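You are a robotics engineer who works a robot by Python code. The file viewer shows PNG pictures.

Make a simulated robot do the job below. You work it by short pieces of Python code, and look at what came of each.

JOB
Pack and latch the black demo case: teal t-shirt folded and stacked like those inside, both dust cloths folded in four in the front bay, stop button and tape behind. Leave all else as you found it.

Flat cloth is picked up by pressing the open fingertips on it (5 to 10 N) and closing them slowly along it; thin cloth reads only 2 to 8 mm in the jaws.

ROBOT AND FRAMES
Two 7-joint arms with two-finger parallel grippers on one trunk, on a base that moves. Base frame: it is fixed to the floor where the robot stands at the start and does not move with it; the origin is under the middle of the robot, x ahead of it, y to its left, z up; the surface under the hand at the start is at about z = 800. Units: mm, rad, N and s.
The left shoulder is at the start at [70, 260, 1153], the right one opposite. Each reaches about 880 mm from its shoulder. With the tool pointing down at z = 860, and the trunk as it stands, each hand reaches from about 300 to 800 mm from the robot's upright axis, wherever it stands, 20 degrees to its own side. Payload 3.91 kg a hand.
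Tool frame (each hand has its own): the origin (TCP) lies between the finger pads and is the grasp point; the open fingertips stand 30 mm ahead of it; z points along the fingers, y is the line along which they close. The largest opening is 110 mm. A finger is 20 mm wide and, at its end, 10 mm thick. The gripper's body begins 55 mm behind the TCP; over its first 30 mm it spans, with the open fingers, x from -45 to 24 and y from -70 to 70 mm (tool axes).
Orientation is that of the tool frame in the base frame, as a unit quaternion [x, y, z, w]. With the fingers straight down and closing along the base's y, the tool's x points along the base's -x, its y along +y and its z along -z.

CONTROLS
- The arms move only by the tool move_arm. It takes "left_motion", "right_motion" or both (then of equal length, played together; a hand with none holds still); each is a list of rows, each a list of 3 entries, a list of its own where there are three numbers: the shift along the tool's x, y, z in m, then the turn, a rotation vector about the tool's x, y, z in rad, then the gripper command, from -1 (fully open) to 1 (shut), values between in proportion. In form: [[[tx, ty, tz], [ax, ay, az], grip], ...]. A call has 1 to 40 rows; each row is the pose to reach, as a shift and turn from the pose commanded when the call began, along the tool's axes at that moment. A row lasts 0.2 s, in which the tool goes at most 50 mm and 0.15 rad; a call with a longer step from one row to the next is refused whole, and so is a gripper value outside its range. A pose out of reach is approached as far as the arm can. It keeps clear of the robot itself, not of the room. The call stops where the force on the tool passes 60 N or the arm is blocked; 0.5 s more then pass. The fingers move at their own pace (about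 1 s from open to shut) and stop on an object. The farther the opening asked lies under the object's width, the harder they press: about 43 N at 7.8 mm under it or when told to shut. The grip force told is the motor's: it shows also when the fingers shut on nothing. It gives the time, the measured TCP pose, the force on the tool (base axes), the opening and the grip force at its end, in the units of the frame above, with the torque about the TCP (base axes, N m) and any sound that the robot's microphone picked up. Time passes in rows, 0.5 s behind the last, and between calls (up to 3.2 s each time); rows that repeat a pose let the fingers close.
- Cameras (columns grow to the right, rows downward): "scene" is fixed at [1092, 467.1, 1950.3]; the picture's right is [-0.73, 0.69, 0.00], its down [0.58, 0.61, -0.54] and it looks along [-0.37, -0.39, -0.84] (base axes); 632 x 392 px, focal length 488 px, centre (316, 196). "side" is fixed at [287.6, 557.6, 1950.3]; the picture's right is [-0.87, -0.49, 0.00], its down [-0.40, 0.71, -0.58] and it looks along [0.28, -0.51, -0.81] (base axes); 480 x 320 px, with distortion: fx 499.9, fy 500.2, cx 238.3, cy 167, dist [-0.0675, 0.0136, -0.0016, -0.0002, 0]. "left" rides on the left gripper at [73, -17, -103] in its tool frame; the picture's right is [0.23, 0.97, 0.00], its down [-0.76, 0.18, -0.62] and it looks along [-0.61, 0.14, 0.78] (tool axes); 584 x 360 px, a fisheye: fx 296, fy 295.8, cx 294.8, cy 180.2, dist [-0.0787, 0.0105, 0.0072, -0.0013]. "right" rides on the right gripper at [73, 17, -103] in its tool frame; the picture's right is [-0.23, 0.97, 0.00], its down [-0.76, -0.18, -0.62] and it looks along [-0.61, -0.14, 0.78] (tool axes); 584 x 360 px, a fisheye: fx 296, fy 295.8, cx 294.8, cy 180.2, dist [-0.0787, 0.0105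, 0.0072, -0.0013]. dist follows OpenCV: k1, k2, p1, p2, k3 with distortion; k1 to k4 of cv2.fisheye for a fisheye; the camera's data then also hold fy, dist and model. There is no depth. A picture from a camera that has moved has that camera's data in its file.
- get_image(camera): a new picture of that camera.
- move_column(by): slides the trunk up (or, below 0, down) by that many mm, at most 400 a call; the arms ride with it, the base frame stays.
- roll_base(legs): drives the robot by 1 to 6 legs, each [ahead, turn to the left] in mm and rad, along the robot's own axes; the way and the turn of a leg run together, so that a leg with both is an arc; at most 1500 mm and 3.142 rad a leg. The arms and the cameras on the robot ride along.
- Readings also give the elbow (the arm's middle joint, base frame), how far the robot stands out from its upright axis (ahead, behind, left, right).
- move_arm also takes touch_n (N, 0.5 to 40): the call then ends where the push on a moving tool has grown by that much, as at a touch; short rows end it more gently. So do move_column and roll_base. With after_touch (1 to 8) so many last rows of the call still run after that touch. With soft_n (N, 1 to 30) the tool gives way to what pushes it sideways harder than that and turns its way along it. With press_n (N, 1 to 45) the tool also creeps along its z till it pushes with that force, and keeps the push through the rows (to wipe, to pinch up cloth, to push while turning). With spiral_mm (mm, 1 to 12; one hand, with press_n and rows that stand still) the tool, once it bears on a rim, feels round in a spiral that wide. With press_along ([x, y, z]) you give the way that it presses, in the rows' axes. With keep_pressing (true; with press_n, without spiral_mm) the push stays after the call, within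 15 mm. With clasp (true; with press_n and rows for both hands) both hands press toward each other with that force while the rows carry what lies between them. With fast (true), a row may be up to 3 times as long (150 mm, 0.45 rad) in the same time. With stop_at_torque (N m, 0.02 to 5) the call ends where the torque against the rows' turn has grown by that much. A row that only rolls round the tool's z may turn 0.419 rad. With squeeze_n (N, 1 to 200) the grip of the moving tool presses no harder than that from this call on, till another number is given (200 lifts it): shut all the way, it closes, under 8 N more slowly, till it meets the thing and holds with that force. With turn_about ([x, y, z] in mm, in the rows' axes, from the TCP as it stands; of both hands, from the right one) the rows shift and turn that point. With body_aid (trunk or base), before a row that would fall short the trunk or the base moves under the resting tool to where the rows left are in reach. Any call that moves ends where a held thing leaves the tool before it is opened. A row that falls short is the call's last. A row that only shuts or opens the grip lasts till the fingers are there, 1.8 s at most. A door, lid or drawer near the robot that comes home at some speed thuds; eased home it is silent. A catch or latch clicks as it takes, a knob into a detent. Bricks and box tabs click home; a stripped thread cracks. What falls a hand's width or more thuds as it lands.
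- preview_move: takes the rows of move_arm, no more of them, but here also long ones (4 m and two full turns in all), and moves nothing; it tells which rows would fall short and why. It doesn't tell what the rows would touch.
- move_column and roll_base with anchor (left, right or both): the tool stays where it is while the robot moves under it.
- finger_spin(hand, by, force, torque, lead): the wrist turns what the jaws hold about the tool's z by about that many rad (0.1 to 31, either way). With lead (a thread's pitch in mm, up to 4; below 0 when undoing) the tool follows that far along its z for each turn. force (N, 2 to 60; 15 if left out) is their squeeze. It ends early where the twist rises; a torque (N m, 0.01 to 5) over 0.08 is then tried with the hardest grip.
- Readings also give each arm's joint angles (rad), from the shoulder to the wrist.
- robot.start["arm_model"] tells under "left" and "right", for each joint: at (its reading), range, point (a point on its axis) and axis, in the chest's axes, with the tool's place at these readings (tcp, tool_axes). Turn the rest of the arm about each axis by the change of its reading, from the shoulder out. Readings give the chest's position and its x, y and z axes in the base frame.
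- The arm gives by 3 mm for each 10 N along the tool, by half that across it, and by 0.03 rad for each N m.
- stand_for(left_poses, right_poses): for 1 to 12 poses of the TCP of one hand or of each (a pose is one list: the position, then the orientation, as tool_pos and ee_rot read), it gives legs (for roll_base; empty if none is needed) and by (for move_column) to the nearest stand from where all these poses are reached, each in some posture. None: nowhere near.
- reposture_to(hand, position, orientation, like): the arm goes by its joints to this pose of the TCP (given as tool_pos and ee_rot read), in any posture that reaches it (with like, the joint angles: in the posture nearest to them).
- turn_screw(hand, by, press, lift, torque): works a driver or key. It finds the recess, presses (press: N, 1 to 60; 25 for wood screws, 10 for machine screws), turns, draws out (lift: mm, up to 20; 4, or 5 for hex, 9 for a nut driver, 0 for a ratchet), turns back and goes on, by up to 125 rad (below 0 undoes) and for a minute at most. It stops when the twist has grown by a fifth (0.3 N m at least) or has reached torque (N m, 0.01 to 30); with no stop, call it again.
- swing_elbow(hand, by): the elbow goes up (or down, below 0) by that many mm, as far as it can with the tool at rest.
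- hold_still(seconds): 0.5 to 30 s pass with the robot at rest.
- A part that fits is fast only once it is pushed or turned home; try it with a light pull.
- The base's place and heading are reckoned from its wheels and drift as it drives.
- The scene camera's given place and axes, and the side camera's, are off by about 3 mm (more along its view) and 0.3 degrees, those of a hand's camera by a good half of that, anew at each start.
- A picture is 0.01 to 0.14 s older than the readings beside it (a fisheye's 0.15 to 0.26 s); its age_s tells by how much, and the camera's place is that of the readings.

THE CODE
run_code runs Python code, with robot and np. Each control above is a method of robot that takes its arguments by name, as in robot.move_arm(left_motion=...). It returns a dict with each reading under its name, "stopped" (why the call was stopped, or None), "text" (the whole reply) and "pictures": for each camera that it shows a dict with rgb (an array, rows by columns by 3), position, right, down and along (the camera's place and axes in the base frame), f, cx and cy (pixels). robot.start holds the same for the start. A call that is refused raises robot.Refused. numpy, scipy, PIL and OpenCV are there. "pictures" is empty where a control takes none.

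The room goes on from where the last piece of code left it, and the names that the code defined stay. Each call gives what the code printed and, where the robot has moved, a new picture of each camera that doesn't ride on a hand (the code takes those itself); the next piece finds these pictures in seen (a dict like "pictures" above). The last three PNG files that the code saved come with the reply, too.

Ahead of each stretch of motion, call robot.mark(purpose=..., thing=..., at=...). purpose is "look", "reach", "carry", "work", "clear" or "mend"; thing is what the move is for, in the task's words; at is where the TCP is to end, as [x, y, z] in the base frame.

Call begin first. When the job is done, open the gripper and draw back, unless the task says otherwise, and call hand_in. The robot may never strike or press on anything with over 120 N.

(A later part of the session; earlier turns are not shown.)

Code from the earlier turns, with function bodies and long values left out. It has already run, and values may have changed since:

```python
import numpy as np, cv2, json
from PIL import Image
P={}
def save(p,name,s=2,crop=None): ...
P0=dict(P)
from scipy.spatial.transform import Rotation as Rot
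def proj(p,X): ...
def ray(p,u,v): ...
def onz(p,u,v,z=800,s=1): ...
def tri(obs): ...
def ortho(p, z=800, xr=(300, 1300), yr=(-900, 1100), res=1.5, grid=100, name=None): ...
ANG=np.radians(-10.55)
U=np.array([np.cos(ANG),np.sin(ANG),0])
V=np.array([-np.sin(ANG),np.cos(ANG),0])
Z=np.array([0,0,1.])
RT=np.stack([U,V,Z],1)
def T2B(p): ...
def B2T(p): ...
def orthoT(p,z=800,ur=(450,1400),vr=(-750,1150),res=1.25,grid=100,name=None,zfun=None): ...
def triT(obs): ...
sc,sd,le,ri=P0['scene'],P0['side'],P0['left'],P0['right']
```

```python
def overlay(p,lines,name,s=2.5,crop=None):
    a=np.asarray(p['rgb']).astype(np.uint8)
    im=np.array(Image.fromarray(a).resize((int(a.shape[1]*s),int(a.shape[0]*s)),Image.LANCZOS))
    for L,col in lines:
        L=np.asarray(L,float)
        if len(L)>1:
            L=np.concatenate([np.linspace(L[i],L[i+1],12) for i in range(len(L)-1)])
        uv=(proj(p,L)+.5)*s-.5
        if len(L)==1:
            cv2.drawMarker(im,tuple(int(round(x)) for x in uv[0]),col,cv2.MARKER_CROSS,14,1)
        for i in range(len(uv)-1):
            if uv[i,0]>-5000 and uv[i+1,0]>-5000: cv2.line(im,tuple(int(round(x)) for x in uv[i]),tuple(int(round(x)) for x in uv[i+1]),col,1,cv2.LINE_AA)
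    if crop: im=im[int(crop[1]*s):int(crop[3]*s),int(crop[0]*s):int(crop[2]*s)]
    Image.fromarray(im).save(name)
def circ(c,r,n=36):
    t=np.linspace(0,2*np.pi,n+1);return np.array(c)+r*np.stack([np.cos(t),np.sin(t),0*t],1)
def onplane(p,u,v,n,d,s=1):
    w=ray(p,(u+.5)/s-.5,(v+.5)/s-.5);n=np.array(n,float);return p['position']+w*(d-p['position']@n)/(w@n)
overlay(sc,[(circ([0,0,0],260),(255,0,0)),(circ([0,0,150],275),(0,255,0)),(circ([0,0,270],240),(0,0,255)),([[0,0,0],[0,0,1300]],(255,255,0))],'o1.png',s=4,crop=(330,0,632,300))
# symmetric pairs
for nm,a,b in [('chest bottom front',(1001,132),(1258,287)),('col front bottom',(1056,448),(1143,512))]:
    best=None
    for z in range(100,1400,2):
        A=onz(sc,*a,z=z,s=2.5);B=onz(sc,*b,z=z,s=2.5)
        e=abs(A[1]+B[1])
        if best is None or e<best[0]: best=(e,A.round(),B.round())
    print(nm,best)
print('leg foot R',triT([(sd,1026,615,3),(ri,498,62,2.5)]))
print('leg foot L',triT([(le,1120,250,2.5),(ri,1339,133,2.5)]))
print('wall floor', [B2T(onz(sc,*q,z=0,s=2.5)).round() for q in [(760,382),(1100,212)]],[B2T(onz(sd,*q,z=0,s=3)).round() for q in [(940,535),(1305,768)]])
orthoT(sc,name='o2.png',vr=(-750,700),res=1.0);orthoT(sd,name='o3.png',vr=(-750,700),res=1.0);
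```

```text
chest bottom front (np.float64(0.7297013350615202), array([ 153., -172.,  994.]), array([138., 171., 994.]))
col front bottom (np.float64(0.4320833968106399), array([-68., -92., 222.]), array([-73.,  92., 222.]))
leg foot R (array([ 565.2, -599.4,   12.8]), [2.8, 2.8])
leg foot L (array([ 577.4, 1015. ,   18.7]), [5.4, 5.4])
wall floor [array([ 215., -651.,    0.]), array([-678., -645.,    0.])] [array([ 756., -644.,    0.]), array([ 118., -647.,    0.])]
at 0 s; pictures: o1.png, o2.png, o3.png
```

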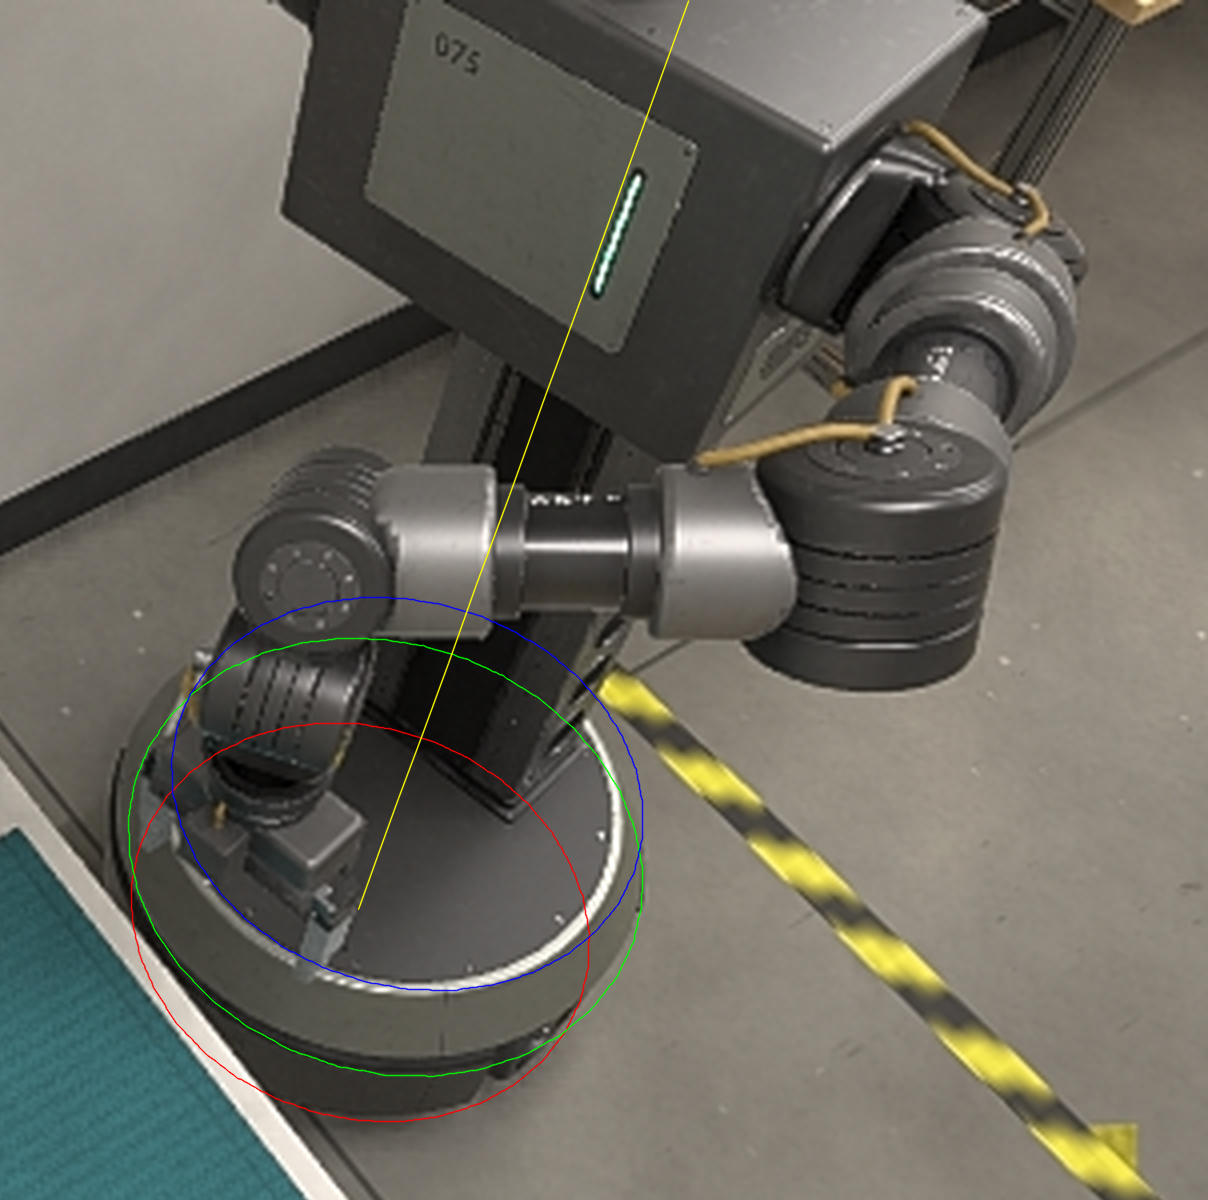

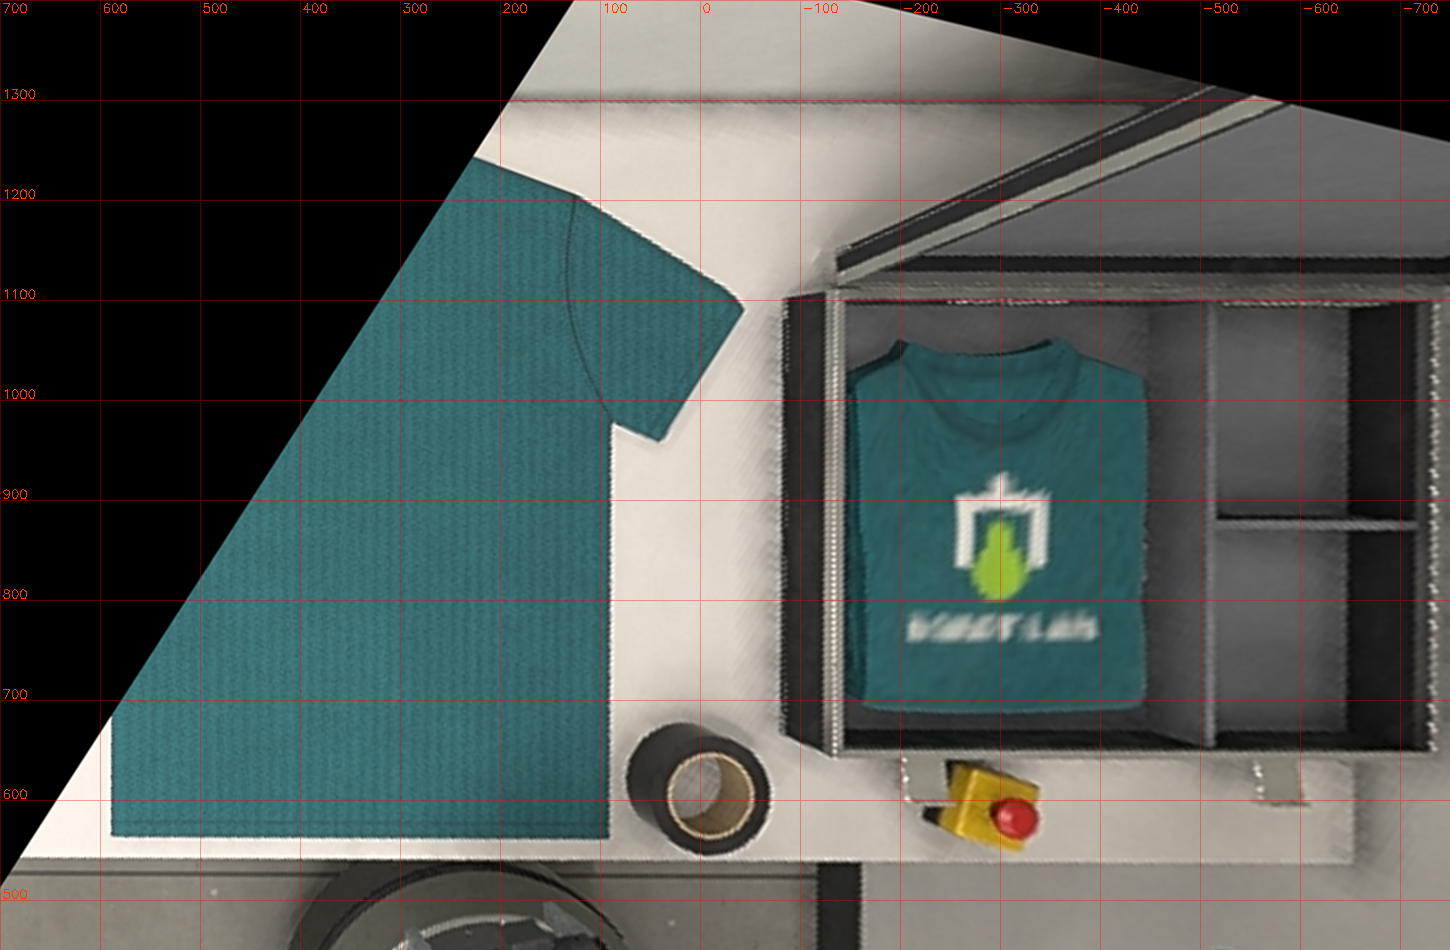

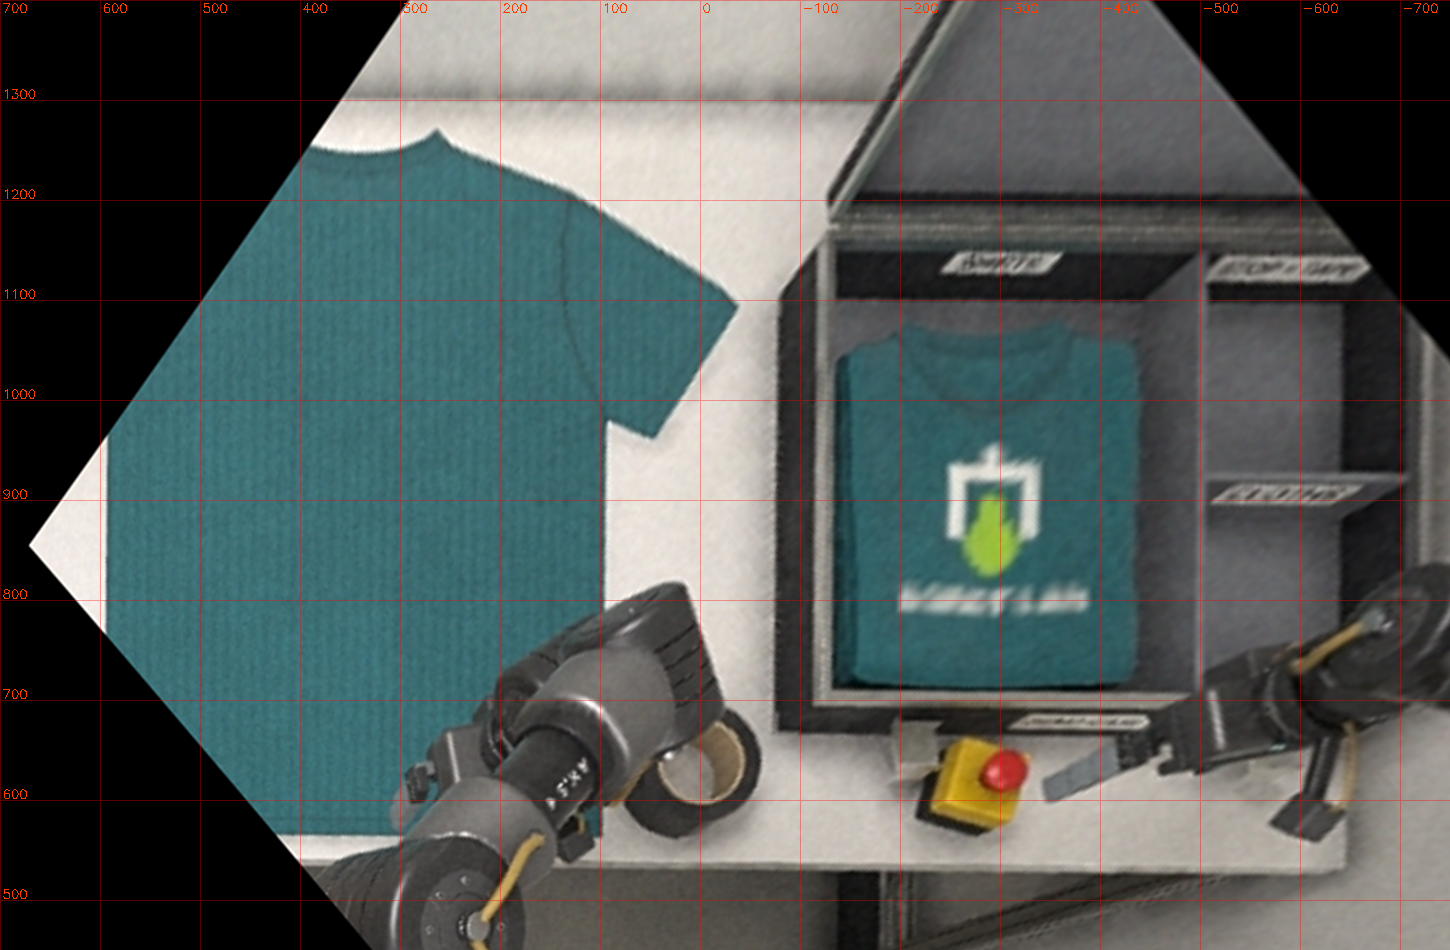

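```python
import time
from scipy.optimize import least_squares
AM=robot.start['arm_model']
def rotm(a,t):
    a=np.asarray(a,float);a=a/np.linalg.norm(a);K=np.array([[0,-a[2],a[1]],[a[2],0,-a[0]],[-a[1],a[0],0]])
    return np.eye(3)+np.sin(t)*K+(1-np.cos(t))*K@K
_A={h:dict(at=np.array(AM[h]['at']),pt=np.array(AM[h]['point']),ax=np.array(AM[h]['axis']),rg=np.array(AM[h]['range']),tcp=np.array(AM[h]['tcp']),R=np.array(AM[h]['tool_axes']).T) for h in AM}
def fk(h,q):
    m=_A[h];R=np.eye(3);t=np.zeros(3);pts=[];axs=[]
    for i in range(7):
        pts.append(R@m['pt'][i]+t);axs.append(R@m['ax'][i])
        Ri=rotm(m['ax'][i],q[i]-m['at'][i]);ti=m['pt'][i]-Ri@m['pt'][i]
        t=R@ti+t;R=R@Ri
    return R@m['tcp']+t,R@m['R'],np.array(pts),np.array(axs)
def ik(h,p,R,q0=None,it=80):
    m=_A[h];q=np.array(m['at'] if q0 is None else q0,float);lo=m['rg'][:,0]+.03;hi=m['rg'][:,1]-.03
    for k in range(it):
        P_,R_,pts,axs=fk(h,q)
        e=np.r_[p-P_,200*Rot.from_matrix(R@R_.T).as_rotvec()];n=np.linalg.norm(e)
        if n<.5:break
        J=np.vstack([np.cross(axs,P_-pts).T,200*axs.T])
        if n>80:e*=80/n
        free=np.ones(7,bool)
        for _ in range(3):
            Jf=J*free;dq=Jf.T@np.linalg.solve(Jf@Jf.T+100*np.eye(6),e)
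            b=((q+dq>hi)&(dq>0)&(q>=hi-1e-6))|((q+dq<lo)&(dq<0)&(q<=lo+1e-6))
            if not b.any():break
            free&=~b
        q=np.clip(q+dq,lo,hi)
    return q,n
def Rz(a): return rotm([0,0,1],a)
R0=np.array([[-1,0,0],[0,1,0],[0,0,-1.]])
def toolR(yaw=0,pitch=0,roll=0):
    # table frame, degrees. yaw 0: closing along v, camera toward the robot. pitch>0: fingers point ahead; roll>0: fingers point to the left
    return Rz(np.radians(yaw))@rotm([1,0,0],np.radians(roll))@rotm([0,1,0],-np.radians(pitch))@R0
print(toolR(0,30,0)[:,2],toolR(0,0,30)[:,2])
# reach maps in robot axes
for hz in [1100,1153,1250,1350]:
  for pitch in [0,30,45]:
    out=[]
    for y in [-300,-150,0,150,300,450,600]:
        q=None;xm=None
        for x in range(400,1000,20):
            q,n=ik('left',np.array([x,y,830-hz]),toolR(0,pitch,0),q)
            if n<2:xm=x
            elif xm:break
        out.append(xm)
    print(hz,pitch,out)
```

```text
[ 0.5        0.        -0.8660254] [ 0.         0.5       -0.8660254]
1100 0 [None, None, 660, 700, 700, 680, 600]
1100 30 [None, None, 760, 820, 820, 800, 740]
1100 45 [None, 700, 820, 860, 860, 840, 780]
1153 0 [None, None, 640, 700, 700, 680, 600]
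1153 30 [None, 620, 780, 800, 820, 800, 740]
1153 45 [None, 680, 800, 860, 860, 840, 760]
1250 0 [None, None, 620, 680, 680, 660, 600]
1250 30 [None, 600, 740, 780, 800, 760, 700]
1250 45 [None, 640, 760, 820, 820, 800, 720]
1350 0 [None, None, 580, 640, 640, 620, 560]
1350 30 [None, 560, 680, 740, 740, 720, 640]
1350 45 [None, 560, 700, 760, 760, 740, 660]
at 0 s; pictures: none, as the robot has not moved
```

```python
S=dict(robot.start)
def upd(r):
    global S
    for k,v in r.items():
        if k!='pictures': S[k]=v
    return r
def poseB(h): return np.array(S[h+'_tool_pos'],float),Rot.from_quat(S[h+'_ee_rot']).as_matrix()
def rowsB(h,poses,start=None):
    p0,Ra=start if start is not None else poseB(h)
    return [[list(map(float,Ra.T@(np.asarray(p)-p0)/1000)),list(map(float,Rot.from_matrix(Ra.T@R).as_rotvec())),float(g)] for p,R,g in poses]
def emul(stand,p,R):
    # table pose seen from a stand (u,v,heading deg,dz) -> same pose relative to the robot as it stands now
    u,v,hd,dz=stand;Q=Rz(-np.radians(hd))
    pr=Q@(np.array(p,float)-[u,v,0]);pr[2]-=dz
    C=np.array(S['chest axes']).T;c=np.array(S['chest position'],float)
    return C@pr+[c[0],c[1],0],C@Q@R
def prev(stand,L=None,Rr=None,show=True):
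    kw={}
    if L: kw['left_motion']=rowsB('left',[(*emul(stand,p,R),0) for p,R in L])
    if Rr: kw['right_motion']=rowsB('right',[(*emul(stand,p,R),0) for p,R in Rr])
    r=robot.preview_move(**kw)
    if show: print(r['text'])
    return r
st=(300,341,-35,0)
r=prev(st,L=[((1075,-15,900),toolR(-35,35)),((1075,-15,830),toolR(-35,35)),((1075,204,1040),toolR(-35,35)),((1075,423,830),toolR(-35,30))],
 Rr=[((585,112,900),toolR(-35,0)),((585,112,830),toolR(-35,0)),((585,204,920),toolR(-35,0)),((585,296,830),toolR(-35,0))])
print({k:v for k,v in r.items() if k!='text'})
```

```text
left hand would fall short: row 2 (row 2: joint 3 at its end (1 is at the shoulder); short by 47.0 mm and 0.0 rad; another posture of the arm reaches the last pose; with body_aid the robot looks for a place from which the rows are in reach)
right hand would fall short: row 1, 2, 3, 4 (row 1: joint 5, 7 at its end (1 is at the shoulder); short by 267.0 mm and 0.0 rad; the last pose is in reach with the trunk moved by -300.0 mm; with body_aid the robot looks for a place from which the rows are in reach)
{'stopped': None, 'left hand would fall short': 'row 2 (row 2: joint 3 at its end (1 is at the shoulder); short by 47.0 mm and 0.0 rad; another posture of the arm reaches the last pose; with body_aid the robot looks for a place from which the rows are in reach)', 'right hand would fall short': 'row 1, 2, 3, 4 (row 1: joint 5, 7 at its end (1 is at the shoulder); short by 267.0 mm and 0.0 rad; the last pose is in reach with the trunk moved by -300.0 mm; with body_aid the robot looks for a place from which the rows are in reach)', 'pictures': {}}
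at 0 s; pictures: scene, side
```

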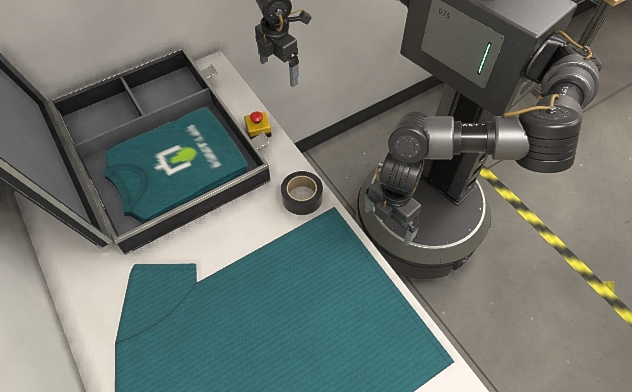

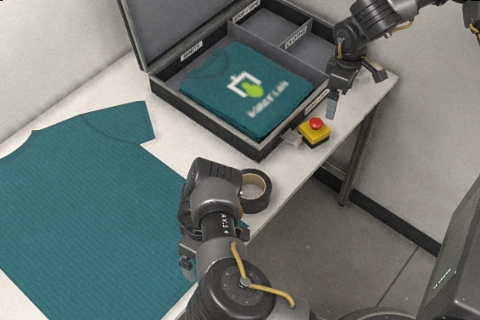

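```python
def boxd(P,lo,hi):
    d=np.maximum(np.maximum(lo-P,P-hi),0);return np.linalg.norm(d,axis=-1)
def spheres(h,q):
    p,R,pts,axs=fk(h,q)
    C=[pts[2]+(pts[3]-pts[2])*t for t in (.25,.5,.75)];r=[55]*3
    C+=[pts[3]+axs[3]*30,pts[3]-axs[3]*30];r+=[58,58]
    C+=[pts[3]+(pts[4]-pts[3])*t for t in (.33,.66)];r+=[45,45]
    C+=[pts[4],pts[5],pts[6]];r+=[52,50,40]
    C+=[p+R@np.array(x) for x in [(-10,35,-80),(-10,-35,-80),(78,17 if h=='right' else -17,-110),(0,0,0)]];r+=[40,40,25,25]
    return np.array(C),np.array(r,float)
def selfclear(h,q):
    C,r=spheres(h,q)
    d1=boxd(C,np.array([-110,-172,-160]),np.array([150,172,130]))-r
    d2=boxd(C,np.array([-230,-95,-1200]),np.array([-70,95,100]))-r
    return min(d1[1:].min(),d2.min())
rng=np.random.default_rng(0)
def seeds(h):
    a=_A[h]['at']
    return [a,np.array([1.5,.6,-1.5,1.5,-1.0,0,1.5]),np.array([1.2,.9,-1.2,2.0,-.8,.3,1.5]),np.array([2.3,.5,-2.3,1.6,-.8,.8,1.5])]
def ikm(h,p,R,extra=None):
    best=None
    for s in (extra or [])+seeds(h):
        q,n=ik(h,p,R,s,it=50)
        if n<2:
            c=selfclear(h,q)
            if best is None or c>best[1]:best=(q,c)
            if c>20:break
    return best
t=time.time()
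for hz in [1153,1280,1400]:
    print('chest z',hz,' left hand, vertical, yaw -90; columns y=600..-300')
    for x in range(750,100,-50):
        s=''
        for y in range(600,-301,-50):
            b=ikm('left',np.array([x,y,830-hz]),toolR(-90))
            s+=' .' if b is None else (' #' if b[1]>10 else ' c')
        print(x,s)
print(time.time()-t)
```

```text
chest z 1153  left hand, vertical, yaw -90; columns y=600..-300
750  . . . . . . . . . . . . . . . . . . .
700  . . . . . # # # # # . . . . . . . . .
650  . . # # # # # # # # # # # . . . . . .
600  # # # # # # # # # # # # # # . . . . .
550  # # # # # # # # # # # # # # . . . . .
500  # # # # # # # # # # # # # # # . . . .
450  # # # # # # # # # # # # # # # . . . .
400  # # # # # # # # # # # # # # # . . . .
350  # # # # # # # # # # # # # # # . . . .
300  # # # # # . . . . . # # # # # . . . .
250  # # # . . . . . . . . # # # . . . . .
200  # # # . . . . . . . . . c . . . . . .
150  # # . . . . . . . . . . . . . . . . .
chest z 1280  left hand, vertical, yaw -90; columns y=600..-300
750  . . . . . . . . . . . . . . . . . . .
700  . . . . . . . . . . . . . . . . . . .
650  . . . # # # # # # # # . . . . . . . .
600  . # # # # # # # # # # # # . . . . . .
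550  # # # # # # # # # # # # # # . . . . .
500  # # # # # # # # # # # # # # # . . . .
450  # # # # # # # # # # # # # # # . . . .
400  # # # # # # # # # # # # # # # . . . .
350  # # # # # # # # # # # # # # # . . . .
300  # # # # # # # # # # # # # # # . . . .
250  # # # # # # # # # # # # # # # . . . .
200  # # # # # # # . # # # # # # . . . . .
150  # # # # # . . . . . c c . . . . . . .
chest z 1400  left hand, vertical, yaw -90; columns y=600..-300
750  . . . . . . . . . . . . . . . . . . .
700  . . . . . . . . . . . . . . . . . . .
650  . . . . . . . . . . . . . . . . . . .
600  . . . # # # # # # # # . . . . . . . .
550  . # # # # # # # # # # # # . . . . . .
500  # # # # # # # # # # # # # # . . . . .
450  # # # # # # # # # # # # # # # . . . .
400  # # # # # # # # # # # # # # # . . . .
350  # # # # # # # # # # # # # # # c . . .
300  # # # # # # # # # # # # # # # c . . .
250  # # # # # # # # # # # # # # # c . . .
200  # # # # # # # # # # # # # # # c c . .
150  # # # # # # # # # # # # # # c . c . .
26.793246507644653
at 0 s; pictures: none, as the robot has not moved
```

```python
def rel(stand,p,R):
    u,v,hd,hz=stand;Q=Rz(-np.radians(hd));pr=Q@(np.array(p,float)-[u,v,hz]);return pr,Q@R
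def tiltR(h,yaw,tilt,tdir):
    # tool at yaw (deg), fingers leaning by tilt toward table direction tdir (deg)
    ax=np.array([np.sin(np.radians(tdir)),-np.cos(np.radians(tdir)),0])
    return rotm(ax,np.radians(tilt))@toolR(yaw)
print(tiltR('left',0,30,0)[:,2],tiltR('left',0,30,90)[:,2])
# wrist-centre maps: reach of the left hand for tilt 0/20/35 in 8 directions, robot axes
import itertools,pickle
t=time.time()
GX=np.arange(100,951,50);GY=np.arange(-350,851,50)
MAP={}
for hz in [1220]:
  for tilt,td in [(0,0)]+[(35,d) for d in range(-135,181,45)]:
    M=np.zeros((len(GX),len(GY)),bool);R=tiltR('left',-90,tilt,td)
    for i,x in enumerate(GX):
        q=None
        for j,y in enumerate(GY):
            p=np.array([x,y,828-hz]);w=p-190*R[:,2]
            if np.linalg.norm(w-[70,260,0])>700:continue
            b=None
            for s in ([q] if q is not None else [])+seeds('left')[1:3]:
                qq,n=ik('left',p,R,s,it=35)
                if n<2 and selfclear('left',qq)>10:b=qq;break
            if b is not None:M[i,j]=1;q=b
    MAP[hz,tilt,td]=M
print(time.time()-t)
hz=1220
for i in range(len(GX))[::-1]:
    print(GX[i],' '.join(('#' if MAP[hz,0,0][i,j] else ('+' if any(M[i,j] for M in MAP.values()) else '.')) for j in range(len(GY))[::-1]))
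print(GY[::-1])
```

```text
[ 0.5        0.        -0.8660254] [ 3.06161700e-17  5.00000000e-01 -8.66025404e-01]
27.890265941619873
950 . . . . . . . . . . . . . . . . . . . . . . . . .
900 . . . . . . . . . . . . . . . . . . . . . . . . .
850 . . . . . . . . . . . . . . . . . . . . . . . . .
800 . . . . . . . . + + + + + + + . . . . . . . . . .
750 . . . . . . + + + + + + + + + + + + + . . . . . .
700 . . . . + + + + + + + # # + + + + + + + . . . . .
650 . . + + + + + # # # # # # # # # # + + + + . . . .
600 . + + + + # # # # # # # # # # # # # + + + + . . .
550 . + + + # # # # # # # # # # # # # # # + + + + . .
500 + + + # # # # # # # # # # # # # # # # # + + + . .
450 + + # # # # # # # # # # # # # # # # # # + + + . .
400 + # # # # # # # # # # # # # # # # # # # + + + . .
350 # # # # # # # # # # # # # # # # # # # # + + + . .
300 # # # # # # # # # # # # # # # # # # # # + + + . .
250 # # # # # # # # # # + + + + # # # # # + + + + . .
200 # # # # # # # # # + + + + + + + # # + + + + + . .
150 # # # # # # # # + + + + + + + + + + + + + + . . .
100 # # # # # # # # + + + . . + + + + + + + + + . . .
[ 850  800  750  700  650  600  550  500  450  400  350  300  250  200
  150  100   50    0  -50 -100 -150 -200 -250 -300 -350]
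at 0 s; pictures: none, as the robot has not moved
```

```python
def short(r):
    t=r['text']
    import re
    return ' | '.join(re.sub(r'; (the last pose|another posture|with body_aid).*','',l) for l in t.split('\n'))
def tip2tcp(tip,R): return np.array(tip,float)-30*R[:,2]
def foldposes(u,v0,vf,yaw,pitch,roll_end=0,n=6):
    out=[];r=v0-vf
    R=toolR(yaw);R=rotm([0,1,0],-np.radians(pitch))@R
    out.append((tip2tcp((u,v0+np.sign(r)*25,880),R),R));out.append((tip2tcp((u,v0+np.sign(r)*25,800),R),R))
    for k in range(1,n+1):
        a=np.pi*k/n;Rk=rotm([1,0,0],np.radians(roll_end*k/n))@R
        out.append((tip2tcp((u,vf+r*np.cos(a),800+.85*abs(r)*np.sin(a)),Rk),Rk))
    return out
for st in [(420,180,70,0),(420,180,70,70),(420,200,62,70),(400,180,62,70),(430,210,70,100),(430,160,70,0)]:
  for pf,pn in [(0,0),(20,0),(20,20)]:
    L=[((st[0]+100,500,980),toolR(20))]+foldposes(590,540,479,0,pn)
    Rr=[((950,550,1020),toolR(130))]+foldposes(1078,655,479,180,pf)
    print(st,pf,pn,short(prev(st,L,Rr,show=False)))
```

```text
(420, 180, 70, 0) 0 0 right hand would fall short: row 2, 3 (row 2: joint 3 at its end (1 is at the shoulder); short by 14.0 mm and 0.052 rad
(420, 180, 70, 0) 20 0 right hand would fall short: row 8 (row 8: joint 3, 5 at its end (1 is at the shoulder); short by 10.0 mm and 0.0 rad
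(420, 180, 70, 0) 20 20 right hand would fall short: row 8 (row 8: joint 3, 5 at its end (1 is at the shoulder); short by 10.0 mm and 0.0 rad
(420, 180, 70, 70) 0 0 right hand would fall short: row 2, 3 (row 2: joint 3 at its end (1 is at the shoulder); short by 13.0 mm and 0.052 rad
(420, 180, 70, 70) 20 0 every row is in reach
(420, 180, 70, 70) 20 20 every row is in reach
(420, 200, 62, 70) 0 0 left hand would fall short: row 1, 2 (row 1: joint 5, 7 at its end (1 is at the shoulder); short by 87.0 mm and 0.209 rad | right hand would fall short: row 2, 3, 4 (row 2: joint 3 at its end (1 is at the shoulder); short by 33.0 mm and 0.14 rad
(420, 200, 62, 70) 20 0 left hand would fall short: row 1, 2 (row 1: joint 5, 7 at its end (1 is at the shoulder); short by 87.0 mm and 0.209 rad | right hand would fall short: row 3 (row 3: joint 3 at its end (1 is at the shoulder); short by 11.0 mm and 0.0 rad
(420, 200, 62, 70) 20 20 left hand would fall short: row 1, 2 (row 1: joint 5, 7 at its end (1 is at the shoulder); short by 87.0 mm and 0.209 rad | right hand would fall short: row 3 (row 3: joint 3 at its end (1 is at the shoulder); short by 11.0 mm and 0.0 rad
(400, 180, 62, 70) 0 0 left hand would fall short: row 1 (row 1: joint 5, 7 at its end (1 is at the shoulder); short by 47.0 mm and 0.105 rad | right hand would fall short: row 2, 3, 4 (row 2: joint 3 at its end (1 is at the shoulder); short by 65.0 mm and 0.262 rad
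(400, 180, 62, 70) 20 0 left hand would fall short: row 1 (row 1: joint 5, 7 at its end (1 is at the shoulder); short by 47.0 mm and 0.105 rad | right hand would fall short: row 2, 3, 4 (row 2: joint 3 at its end (1 is at the shoulder); short by 30.0 mm and 0.122 rad
(400, 180, 62, 70) 20 20 left hand would fall short: row 1 (row 1: joint 5, 7 at its end (1 is at the shoulder); short by 47.0 mm and 0.105 rad | right hand would fall short: row 2, 3, 4 (row 2: joint 3 at its end (1 is at the shoulder); short by 30.0 mm and 0.122 rad
(430, 210, 70, 100) 0 0 every row is in reach
(430, 210, 70, 100) 20 0 every row is in reach
(430, 210, 70, 100) 20 20 every row is in reach
(430, 160, 70, 0) 0 0 right hand would fall short: row 2, 3 (row 2: joint 3 at its end (1 is at the shoulder); short by 28.0 mm and 0.122 rad
(430, 160, 70, 0) 20 0 every row is in reach
(430, 160, 70, 0) 20 20 every row is in reach
at 0 s; pictures: scene, side
```

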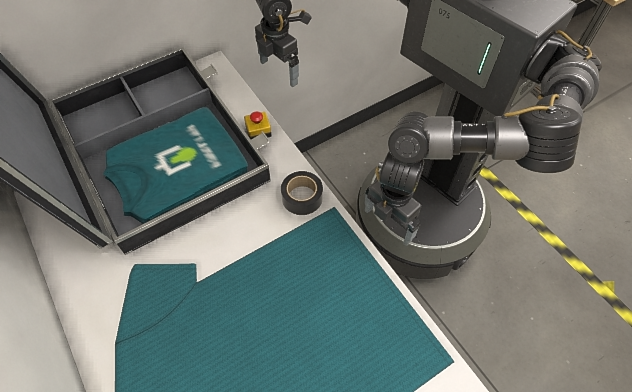

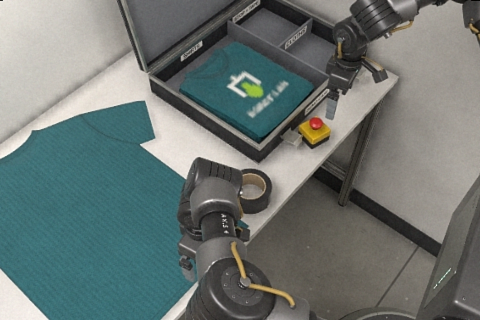

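```python
for st in [(415,210,72,100),(415,230,72,100),(405,210,75,100),(415,190,72,100)]:
  for pf,pn in [(0,0),(15,0)]:
    L=[((st[0]+120,620,980),toolR(20))]+foldposes(590,540,479,0,pn)
    Rr=[((950,550,1020),toolR(130))]+foldposes(1078,655,479,180,pf)
    print(st,pf,pn,short(prev(st,L,Rr,show=False)))
for st in [(415,-100,72,100),(400,-100,65,100),(330,-60,72,100),(380,-80,70,100)]:
  for pf,pn in [(0,0),(20,20)]:
    L=[((st[0]+120,st[1]+410,980),toolR(20))]+foldposes(590,143,204,0,pn)
    Rr=[((950,st[1]+300,1020),toolR(130))]+foldposes(1078,28,204,180,pf)
    print(st,pf,pn,short(prev(st,L,Rr,show=False)))
```

```text
(415, 210, 72, 100) 0 0 every row is in reach
(415, 210, 72, 100) 15 0 every row is in reach
(415, 230, 72, 100) 0 0 left hand would fall short: row 8, 9 (row 8: joint 2, 5 at its end (1 is at the shoulder); short by 9.0 mm and 0.017 rad
(415, 230, 72, 100) 15 0 left hand would fall short: row 8, 9 (row 8: joint 2, 5 at its end (1 is at the shoulder); short by 9.0 mm and 0.017 rad
(405, 210, 75, 100) 0 0 left hand would fall short: row 8, 9 (row 8: joint 2, 5 at its end (1 is at the shoulder); short by 23.0 mm and 0.0 rad
(405, 210, 75, 100) 15 0 left hand would fall short: row 8, 9 (row 8: joint 2, 5 at its end (1 is at the shoulder); short by 23.0 mm and 0.0 rad
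(415, 190, 72, 100) 0 0 right hand would fall short: row 3 (row 3: joint 3 at its end (1 is at the shoulder); short by 60.0 mm and 0.0 rad
(415, 190, 72, 100) 15 0 every row is in reach
(415, -100, 72, 100) 0 0 right hand would fall short: row 9 (row 9: joint 3 at its end (1 is at the shoulder); short by 10.0 mm and 0.0 rad
(415, -100, 72, 100) 20 20 every row is in reach
(400, -100, 65, 100) 0 0 right hand would fall short: row 8, 9 (row 8: joint 3 at its end (1 is at the shoulder); short by 17.0 mm and 0.0 rad
(400, -100, 65, 100) 20 20 right hand would fall short: row 9 (row 9: joint 3 at its end (1 is at the shoulder); short by 16.0 mm and 0.0 rad
(330, -60, 72, 100) 0 0 left hand would fall short: row 2, 3, 4, 5, 6, 7 (row 2: joint 2, 5 at its end (1 is at the shoulder); short by 86.0 mm and 0.105 rad | right hand would fall short: row 8, 9 (row 8: joint 3 at its end (1 is at the shoulder); short by 6.0 mm and 0.0 rad
(330, -60, 72, 100) 20 20 left hand would fall short: row 2, 3 (row 2: joint 2, 5 at its end (1 is at the shoulder); short by 12.0 mm and 0.017 rad
(380, -80, 70, 100) 0 0 left hand would fall short: row 2, 3 (row 2: joint 2, 5 at its end (1 is at the shoulder); short by 25.0 mm and 0.035 rad | right hand would fall short: row 9 (row 9: joint 3 at its end (1 is at the shoulder); short by 47.0 mm and 0.0 rad
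(380, -80, 70, 100) 20 20 every row is in reach
at 0 s; pictures: scene, side
```

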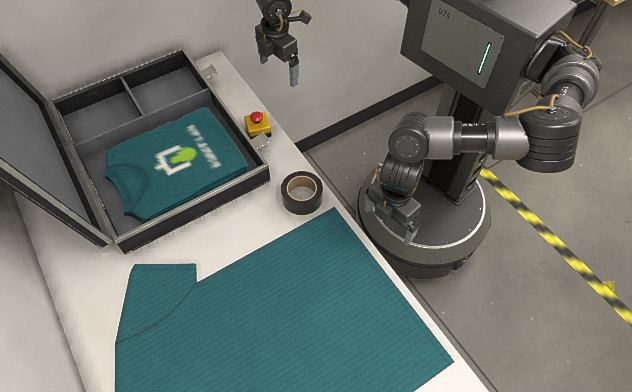

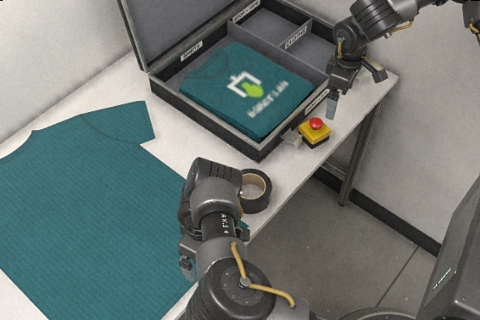

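```python
for p,pts,s in [(sd,[(441,215),(400,105),(364,0)],3),(sc,[(275,600),(140,500),(0,398)],2.5)]:
    print([B2T(onplane(p,*q,V,-78,s)).round() for q in pts])
print('lid right edge',[B2T(onplane(sc,*q,V,-638,2.5)).round() for q in [(122,258),(60,195),(0,132)]])
def simlegs(st,legs,n=12):
    u,v,h=st[0],st[1],np.radians(st[2]);out=[(u,v,np.degrees(h))]
    for d,a in legs:
        for k in range(n):
            hm=h+a/n/2;u+=d/n*np.cos(hm);v+=d/n*np.sin(hm);h+=a/n;out.append((u,v,np.degrees(h)))
    return out
def standT():
    c=B2T(S['chest position']);x=B2T(S['chest axes'][0]);return (c[0],c[1],np.degrees(np.arctan2(x[1],x[0])),c[2])
LID=True
def roomclear(st,qs,hz):
    Q=Rz(np.radians(st[2]));res={}
    Cs=[];rs=[]
    for h in qs:
        C,r=spheres(h,qs[h]);Cs.append(C);rs.append(r+10)
    Cs.append(np.array([[70,260,0],[70,-260,0]]));rs.append(np.array([85,85]))
    C=np.vstack(Cs)@Q.T+[st[0],st[1],hz];r=np.concatenate(rs)
    res['wallR']=(C[:,1]+655-r).min();res['wallB']=(1300-C[:,0]-r).min()
    if LID: res['lid']=(boxd(C,np.array([1105,-640,870]),np.array([1250,-75,1320]))-r).min()
    col=np.array([[-68,95,0],[-68,-95,0],[-235,95,0],[-235,-95,0]])@Q.T+[st[0],st[1],0]
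    res['col']=537-col[:,0].max()
    res['legs']=min(np.hypot(st[0]-570,st[1]+600),np.hypot(st[0]-577,st[1]-1015))-305
    return res
def pathclear(legs,qs=None,hz=None,st=None):
    st=st or standT();qs=qs or {h:np.array(S[h+'_joint angles']) for h in ('left','right')};hz=hz or st[3]
    pa=simlegs(st,legs);Rs=[roomclear(s,qs,hz) for s in pa]
    return np.round(pa[-1],1),{k:round(min(r[k] for r in Rs)) for k in Rs[0]}
def solvelegs(goal,shape,x0,st=None):
    st=st or standT()
    f=lambda x:np.r_[(np.array(simlegs(st,shape(x))[-1])-goal)*[1,1,10]]
    x=least_squares(f,x0,x_scale=np.maximum(np.abs(x0),.3)).x
    return [[round(float(a),1),round(float(b),4)] for a,b in shape(x)]
print(standT())
for st in [(420,-80,71,100),(420,-60,71,100)]:
  for pf,pn in [(0,0),(15,0)]:
    L=[((st[0]+120,st[1]+410,980),toolR(20))]+foldposes(590,143,204,0,pn)
    Rr=[((950,st[1]+300,1020),toolR(130))]+foldposes(1078,28,204,180,pf)
    print(st,pf,pn,short(prev(st,L,Rr,show=False)))
qs={'left':ikm('left',np.array([400,80,-230]),toolR(-60))[0],'right':ikm('right',np.array([480,-260,-200]),toolR(90))[0]}
for h in qs: print(qs[h].round(2),fk(h,qs[h])[2][3].round())
for d1,d3 in [(40,60),(40,150),(20,220)]:
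    legs=solvelegs((420,-80,71),lambda x:[[d1,x[0]],[x[1],0],[d3,x[2]]],[-.4,300,1.4])
    print(legs,pathclear(legs,qs,1253),pathclear(legs,None,1253))
```

```text
[array([1106.,  -78.,  887.]), array([1136.,  -78., 1012.]), array([1157.,  -78., 1121.])]
[array([1109.,  -78.,  897.]), array([1145.,  -78., 1109.]), array([1173.,  -78., 1266.])]
lid right edge [array([1104., -638.,  874.]), array([1122., -638.,  985.]), array([1136., -638., 1081.])]
(np.float64(0.21492845131527694), np.float64(-0.06169084871532114), np.float64(10.55), np.float64(1153.2))
(420, -80, 71, 100) 0 0 left hand would fall short: row 2 (row 2: joint 2, 5 at its end (1 is at the shoulder); short by 7.0 mm and 0.017 rad
(420, -80, 71, 100) 15 0 left hand would fall short: row 2 (row 2: joint 2, 5 at its end (1 is at the shoulder); short by 7.0 mm and 0.017 rad
(420, -60, 71, 100) 0 0 left hand would fall short: row 2, 3 (row 2: joint 2, 5 at its end (1 is at the shoulder); short by 26.0 mm and 0.035 rad
(420, -60, 71, 100) 15 0 left hand would fall short: row 2, 3 (row 2: joint 2, 5 at its end (1 is at the shoulder); short by 25.0 mm and 0.035 rad
[ 1.92  0.18 -1.89  2.16 -1.17  0.15  2.48] [427. 299. 121.]
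[ 2.14  0.57 -2.24  2.03 -1.07  0.28  1.37] [ 359. -443.  163.]
[[40.0, -0.4831], [347.2, 0.0], [60.0, 1.5381]] (array([420., -80.,  71.]), {'wallR': -63, 'wallB': 233, 'lid': 61, 'col': 49, 'legs': 221}) (array([420., -80.,  71.]), {'wallR': -80, 'wallB': 233, 'lid': 51, 'col': 49, 'legs': 221})
[[40.0, -0.6369], [287.0, 0.0], [150.0, 1.692]] (array([420., -80.,  71.]), {'wallR': -116, 'wallB': 239, 'lid': 64, 'col': 49, 'legs': 203}) (array([420., -80.,  71.]), {'wallR': -124, 'wallB': 236, 'lid': 65, 'col': 49, 'legs': 203})
[[20.0, -0.7497], [260.4, 0.0], [220.0, 1.8047]] (array([420., -80.,  71.]), {'wallR': -139, 'wallB': 244, 'lid': 69, 'col': 49, 'legs': 193}) (array([420., -80.,  71.]), {'wallR': -142, 'wallB': 238, 'lid': 78, 'col': 49, 'legs': 193})
at 0 s; pictures: scene, side
```

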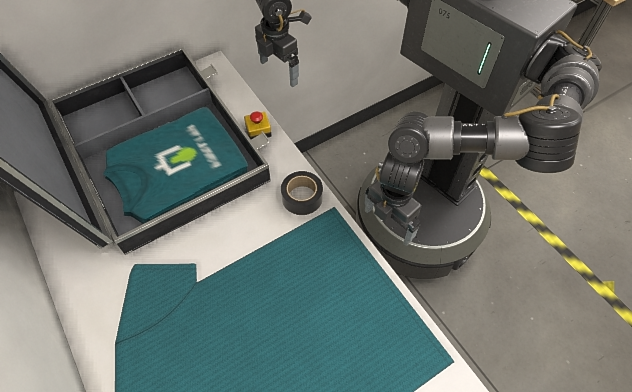

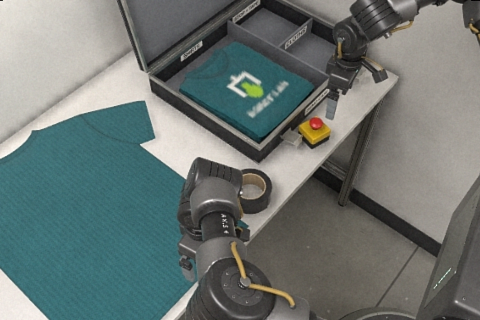

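```python
for d3 in [150,250,350]:
    legs=solvelegs((420,208,71),lambda x:[[x[1],x[0]],[d3,x[2]]],[.2,300,.8])
    print(legs,pathclear(legs,None,1253))
```

```text
[[337.5, 0.2373], [150.0, 0.8178]] (array([420., 208.,  71.]), {'wallR': 161, 'wallB': 241, 'lid': 143, 'col': 49, 'legs': 437})
[[246.0, 0.0319], [250.0, 1.0231]] (array([420., 208.,  71.]), {'wallR': 161, 'wallB': 243, 'lid': 148, 'col': 49, 'legs': 417})
[[154.5, -0.1698], [350.0, 1.2249]] (array([420., 208.,  71.]), {'wallR': 115, 'wallB': 244, 'lid': 151, 'col': 49, 'legs': 403})
at 0 s; pictures: none, as the robot has not moved
```

```python
def brief(r):
    s=f"t={r.get('t')} stopped={r.get('stopped')}"
    for h in ('left','right'):
        if h+'_tool_pos' in r:
            p,R=poseT(h)
            s+=f"\n {h}: T{p.round(1)} tip{(p+30*R[:,2]).round(1)} z{R[:,2].round(2)} y{R[:,1].round(2)} F{B2T(r[h+'_contact_force']).round(1)} w={r[h+'_width']} g={r[h+'_gripper_force']} q={np.round(r[h+'_joint angles'],2)} elb{B2T(r[h+'_elbow']).round()}"
    s+=f"\n stand {np.round(standT(),1)}"
    known=('t','stopped','text','pictures','trunk travel left (down, up)','robot x, y, heading','stands out','chest position','chest axes')
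    for k in r:
        if k not in known and not any(k==h+'_'+x for h in('left','right') for x in('tool_pos','ee_rot','contact_force','ft_torque','width','gripper_force','joint angles','elbow')): s+=f"\n {k}: {r[k]}"
    print(s)
def poseT(h):
    p,R=poseB(h);return RT.T@p,RT.T@R
robot.mark(purpose='reach',thing='teal t-shirt',at=T2B([590,565,900]).round().tolist())
r=upd(robot.move_column(by=100))
legs=solvelegs((420,208,71),lambda x:[[x[1],x[0]],[250,x[2]]],[.2,300,.8])
r=upd(robot.roll_base(legs=legs));print(r['text']);brief(r)
def snap(*cams):
    for c in cams: P[c]=robot.get_image(camera=c)['pictures'][c]
snap('left','right','scene','side')
save(P['left'],'o1.png',2);save(P['right'],'o2.png',2)
orthoT(P['right'],name='o3.png',vr=(-100,1300),res=1.0);
```

```text
t: 6.7
left_tool_pos: [573.5, 721.5, 1076.8]
left_ee_rot: [-0.504, 0.864, 0.0, -0.001]
left_contact_force: [0.1, 0.0, -0.1]
left_ft_torque: [0.01, 0.01, 0.0]
left_width: 109.9
left_gripper_force: 0.0
left_joint angles: [1.969, 0.323, -1.991, 1.51, -1.307, 0.394, 2.731]
left_elbow: [343.0, 663.1, 1383.0]
right_tool_pos: [952.6, 393.9, 1160.0]
right_ee_rot: [-0.503, 0.864, -0.001, 0.0]
right_contact_force: [-0.1, 0.2, 0.0]
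right_ft_torque: [-0.02, -0.01, 0.0]
right_width: 109.9
right_gripper_force: 0.1
right_joint angles: [2.337, 0.684, -2.149, 1.951, -1.312, 0.511, 2.733]
right_elbow: [1013.0, 158.0, 1455.0]
trunk travel left (down, up): [-762.0, 178.0]
robot x, y, heading: [447.0, 129.9, 1.053]
stands out: [630.0, 280.0, 430.0, 560.0]
chest position: [445.5, 129.8, 1252.3]
chest axes: [[0.4931, 0.8699, -0.0008], [-0.8699, 0.4931, -0.0006], [-0.0001, 0.001, 1.0]]
t=6.7 stopped=None
 left: T[ 431.7  814.3 1076.8] tip[ 431.7  814.3 1046.8] z[-0. -0. -1.] y[-0.95  0.32  0.  ] F[ 0.1  0.  -0.1] w=109.9 g=0.0 q=[ 1.97  0.32 -1.99  1.51 -1.31  0.39  2.73] elb[ 216.  715. 1383.]
 right: T[ 864.4  561.7 1160. ] tip[ 864.4  561.6 1130. ] z[ 0. -0. -1.] y[-0.95  0.33 -0.  ] F[-0.1  0.2  0. ] w=109.9 g=0.1 q=[ 2.34  0.68 -2.15  1.95 -1.31  0.51  2.73] elb[ 967.  341. 1455.]
 stand [ 414.2  209.2   71.  1252.3]
at 7 s; pictures: scene, side, o1.png, o2.png, o3.png
```

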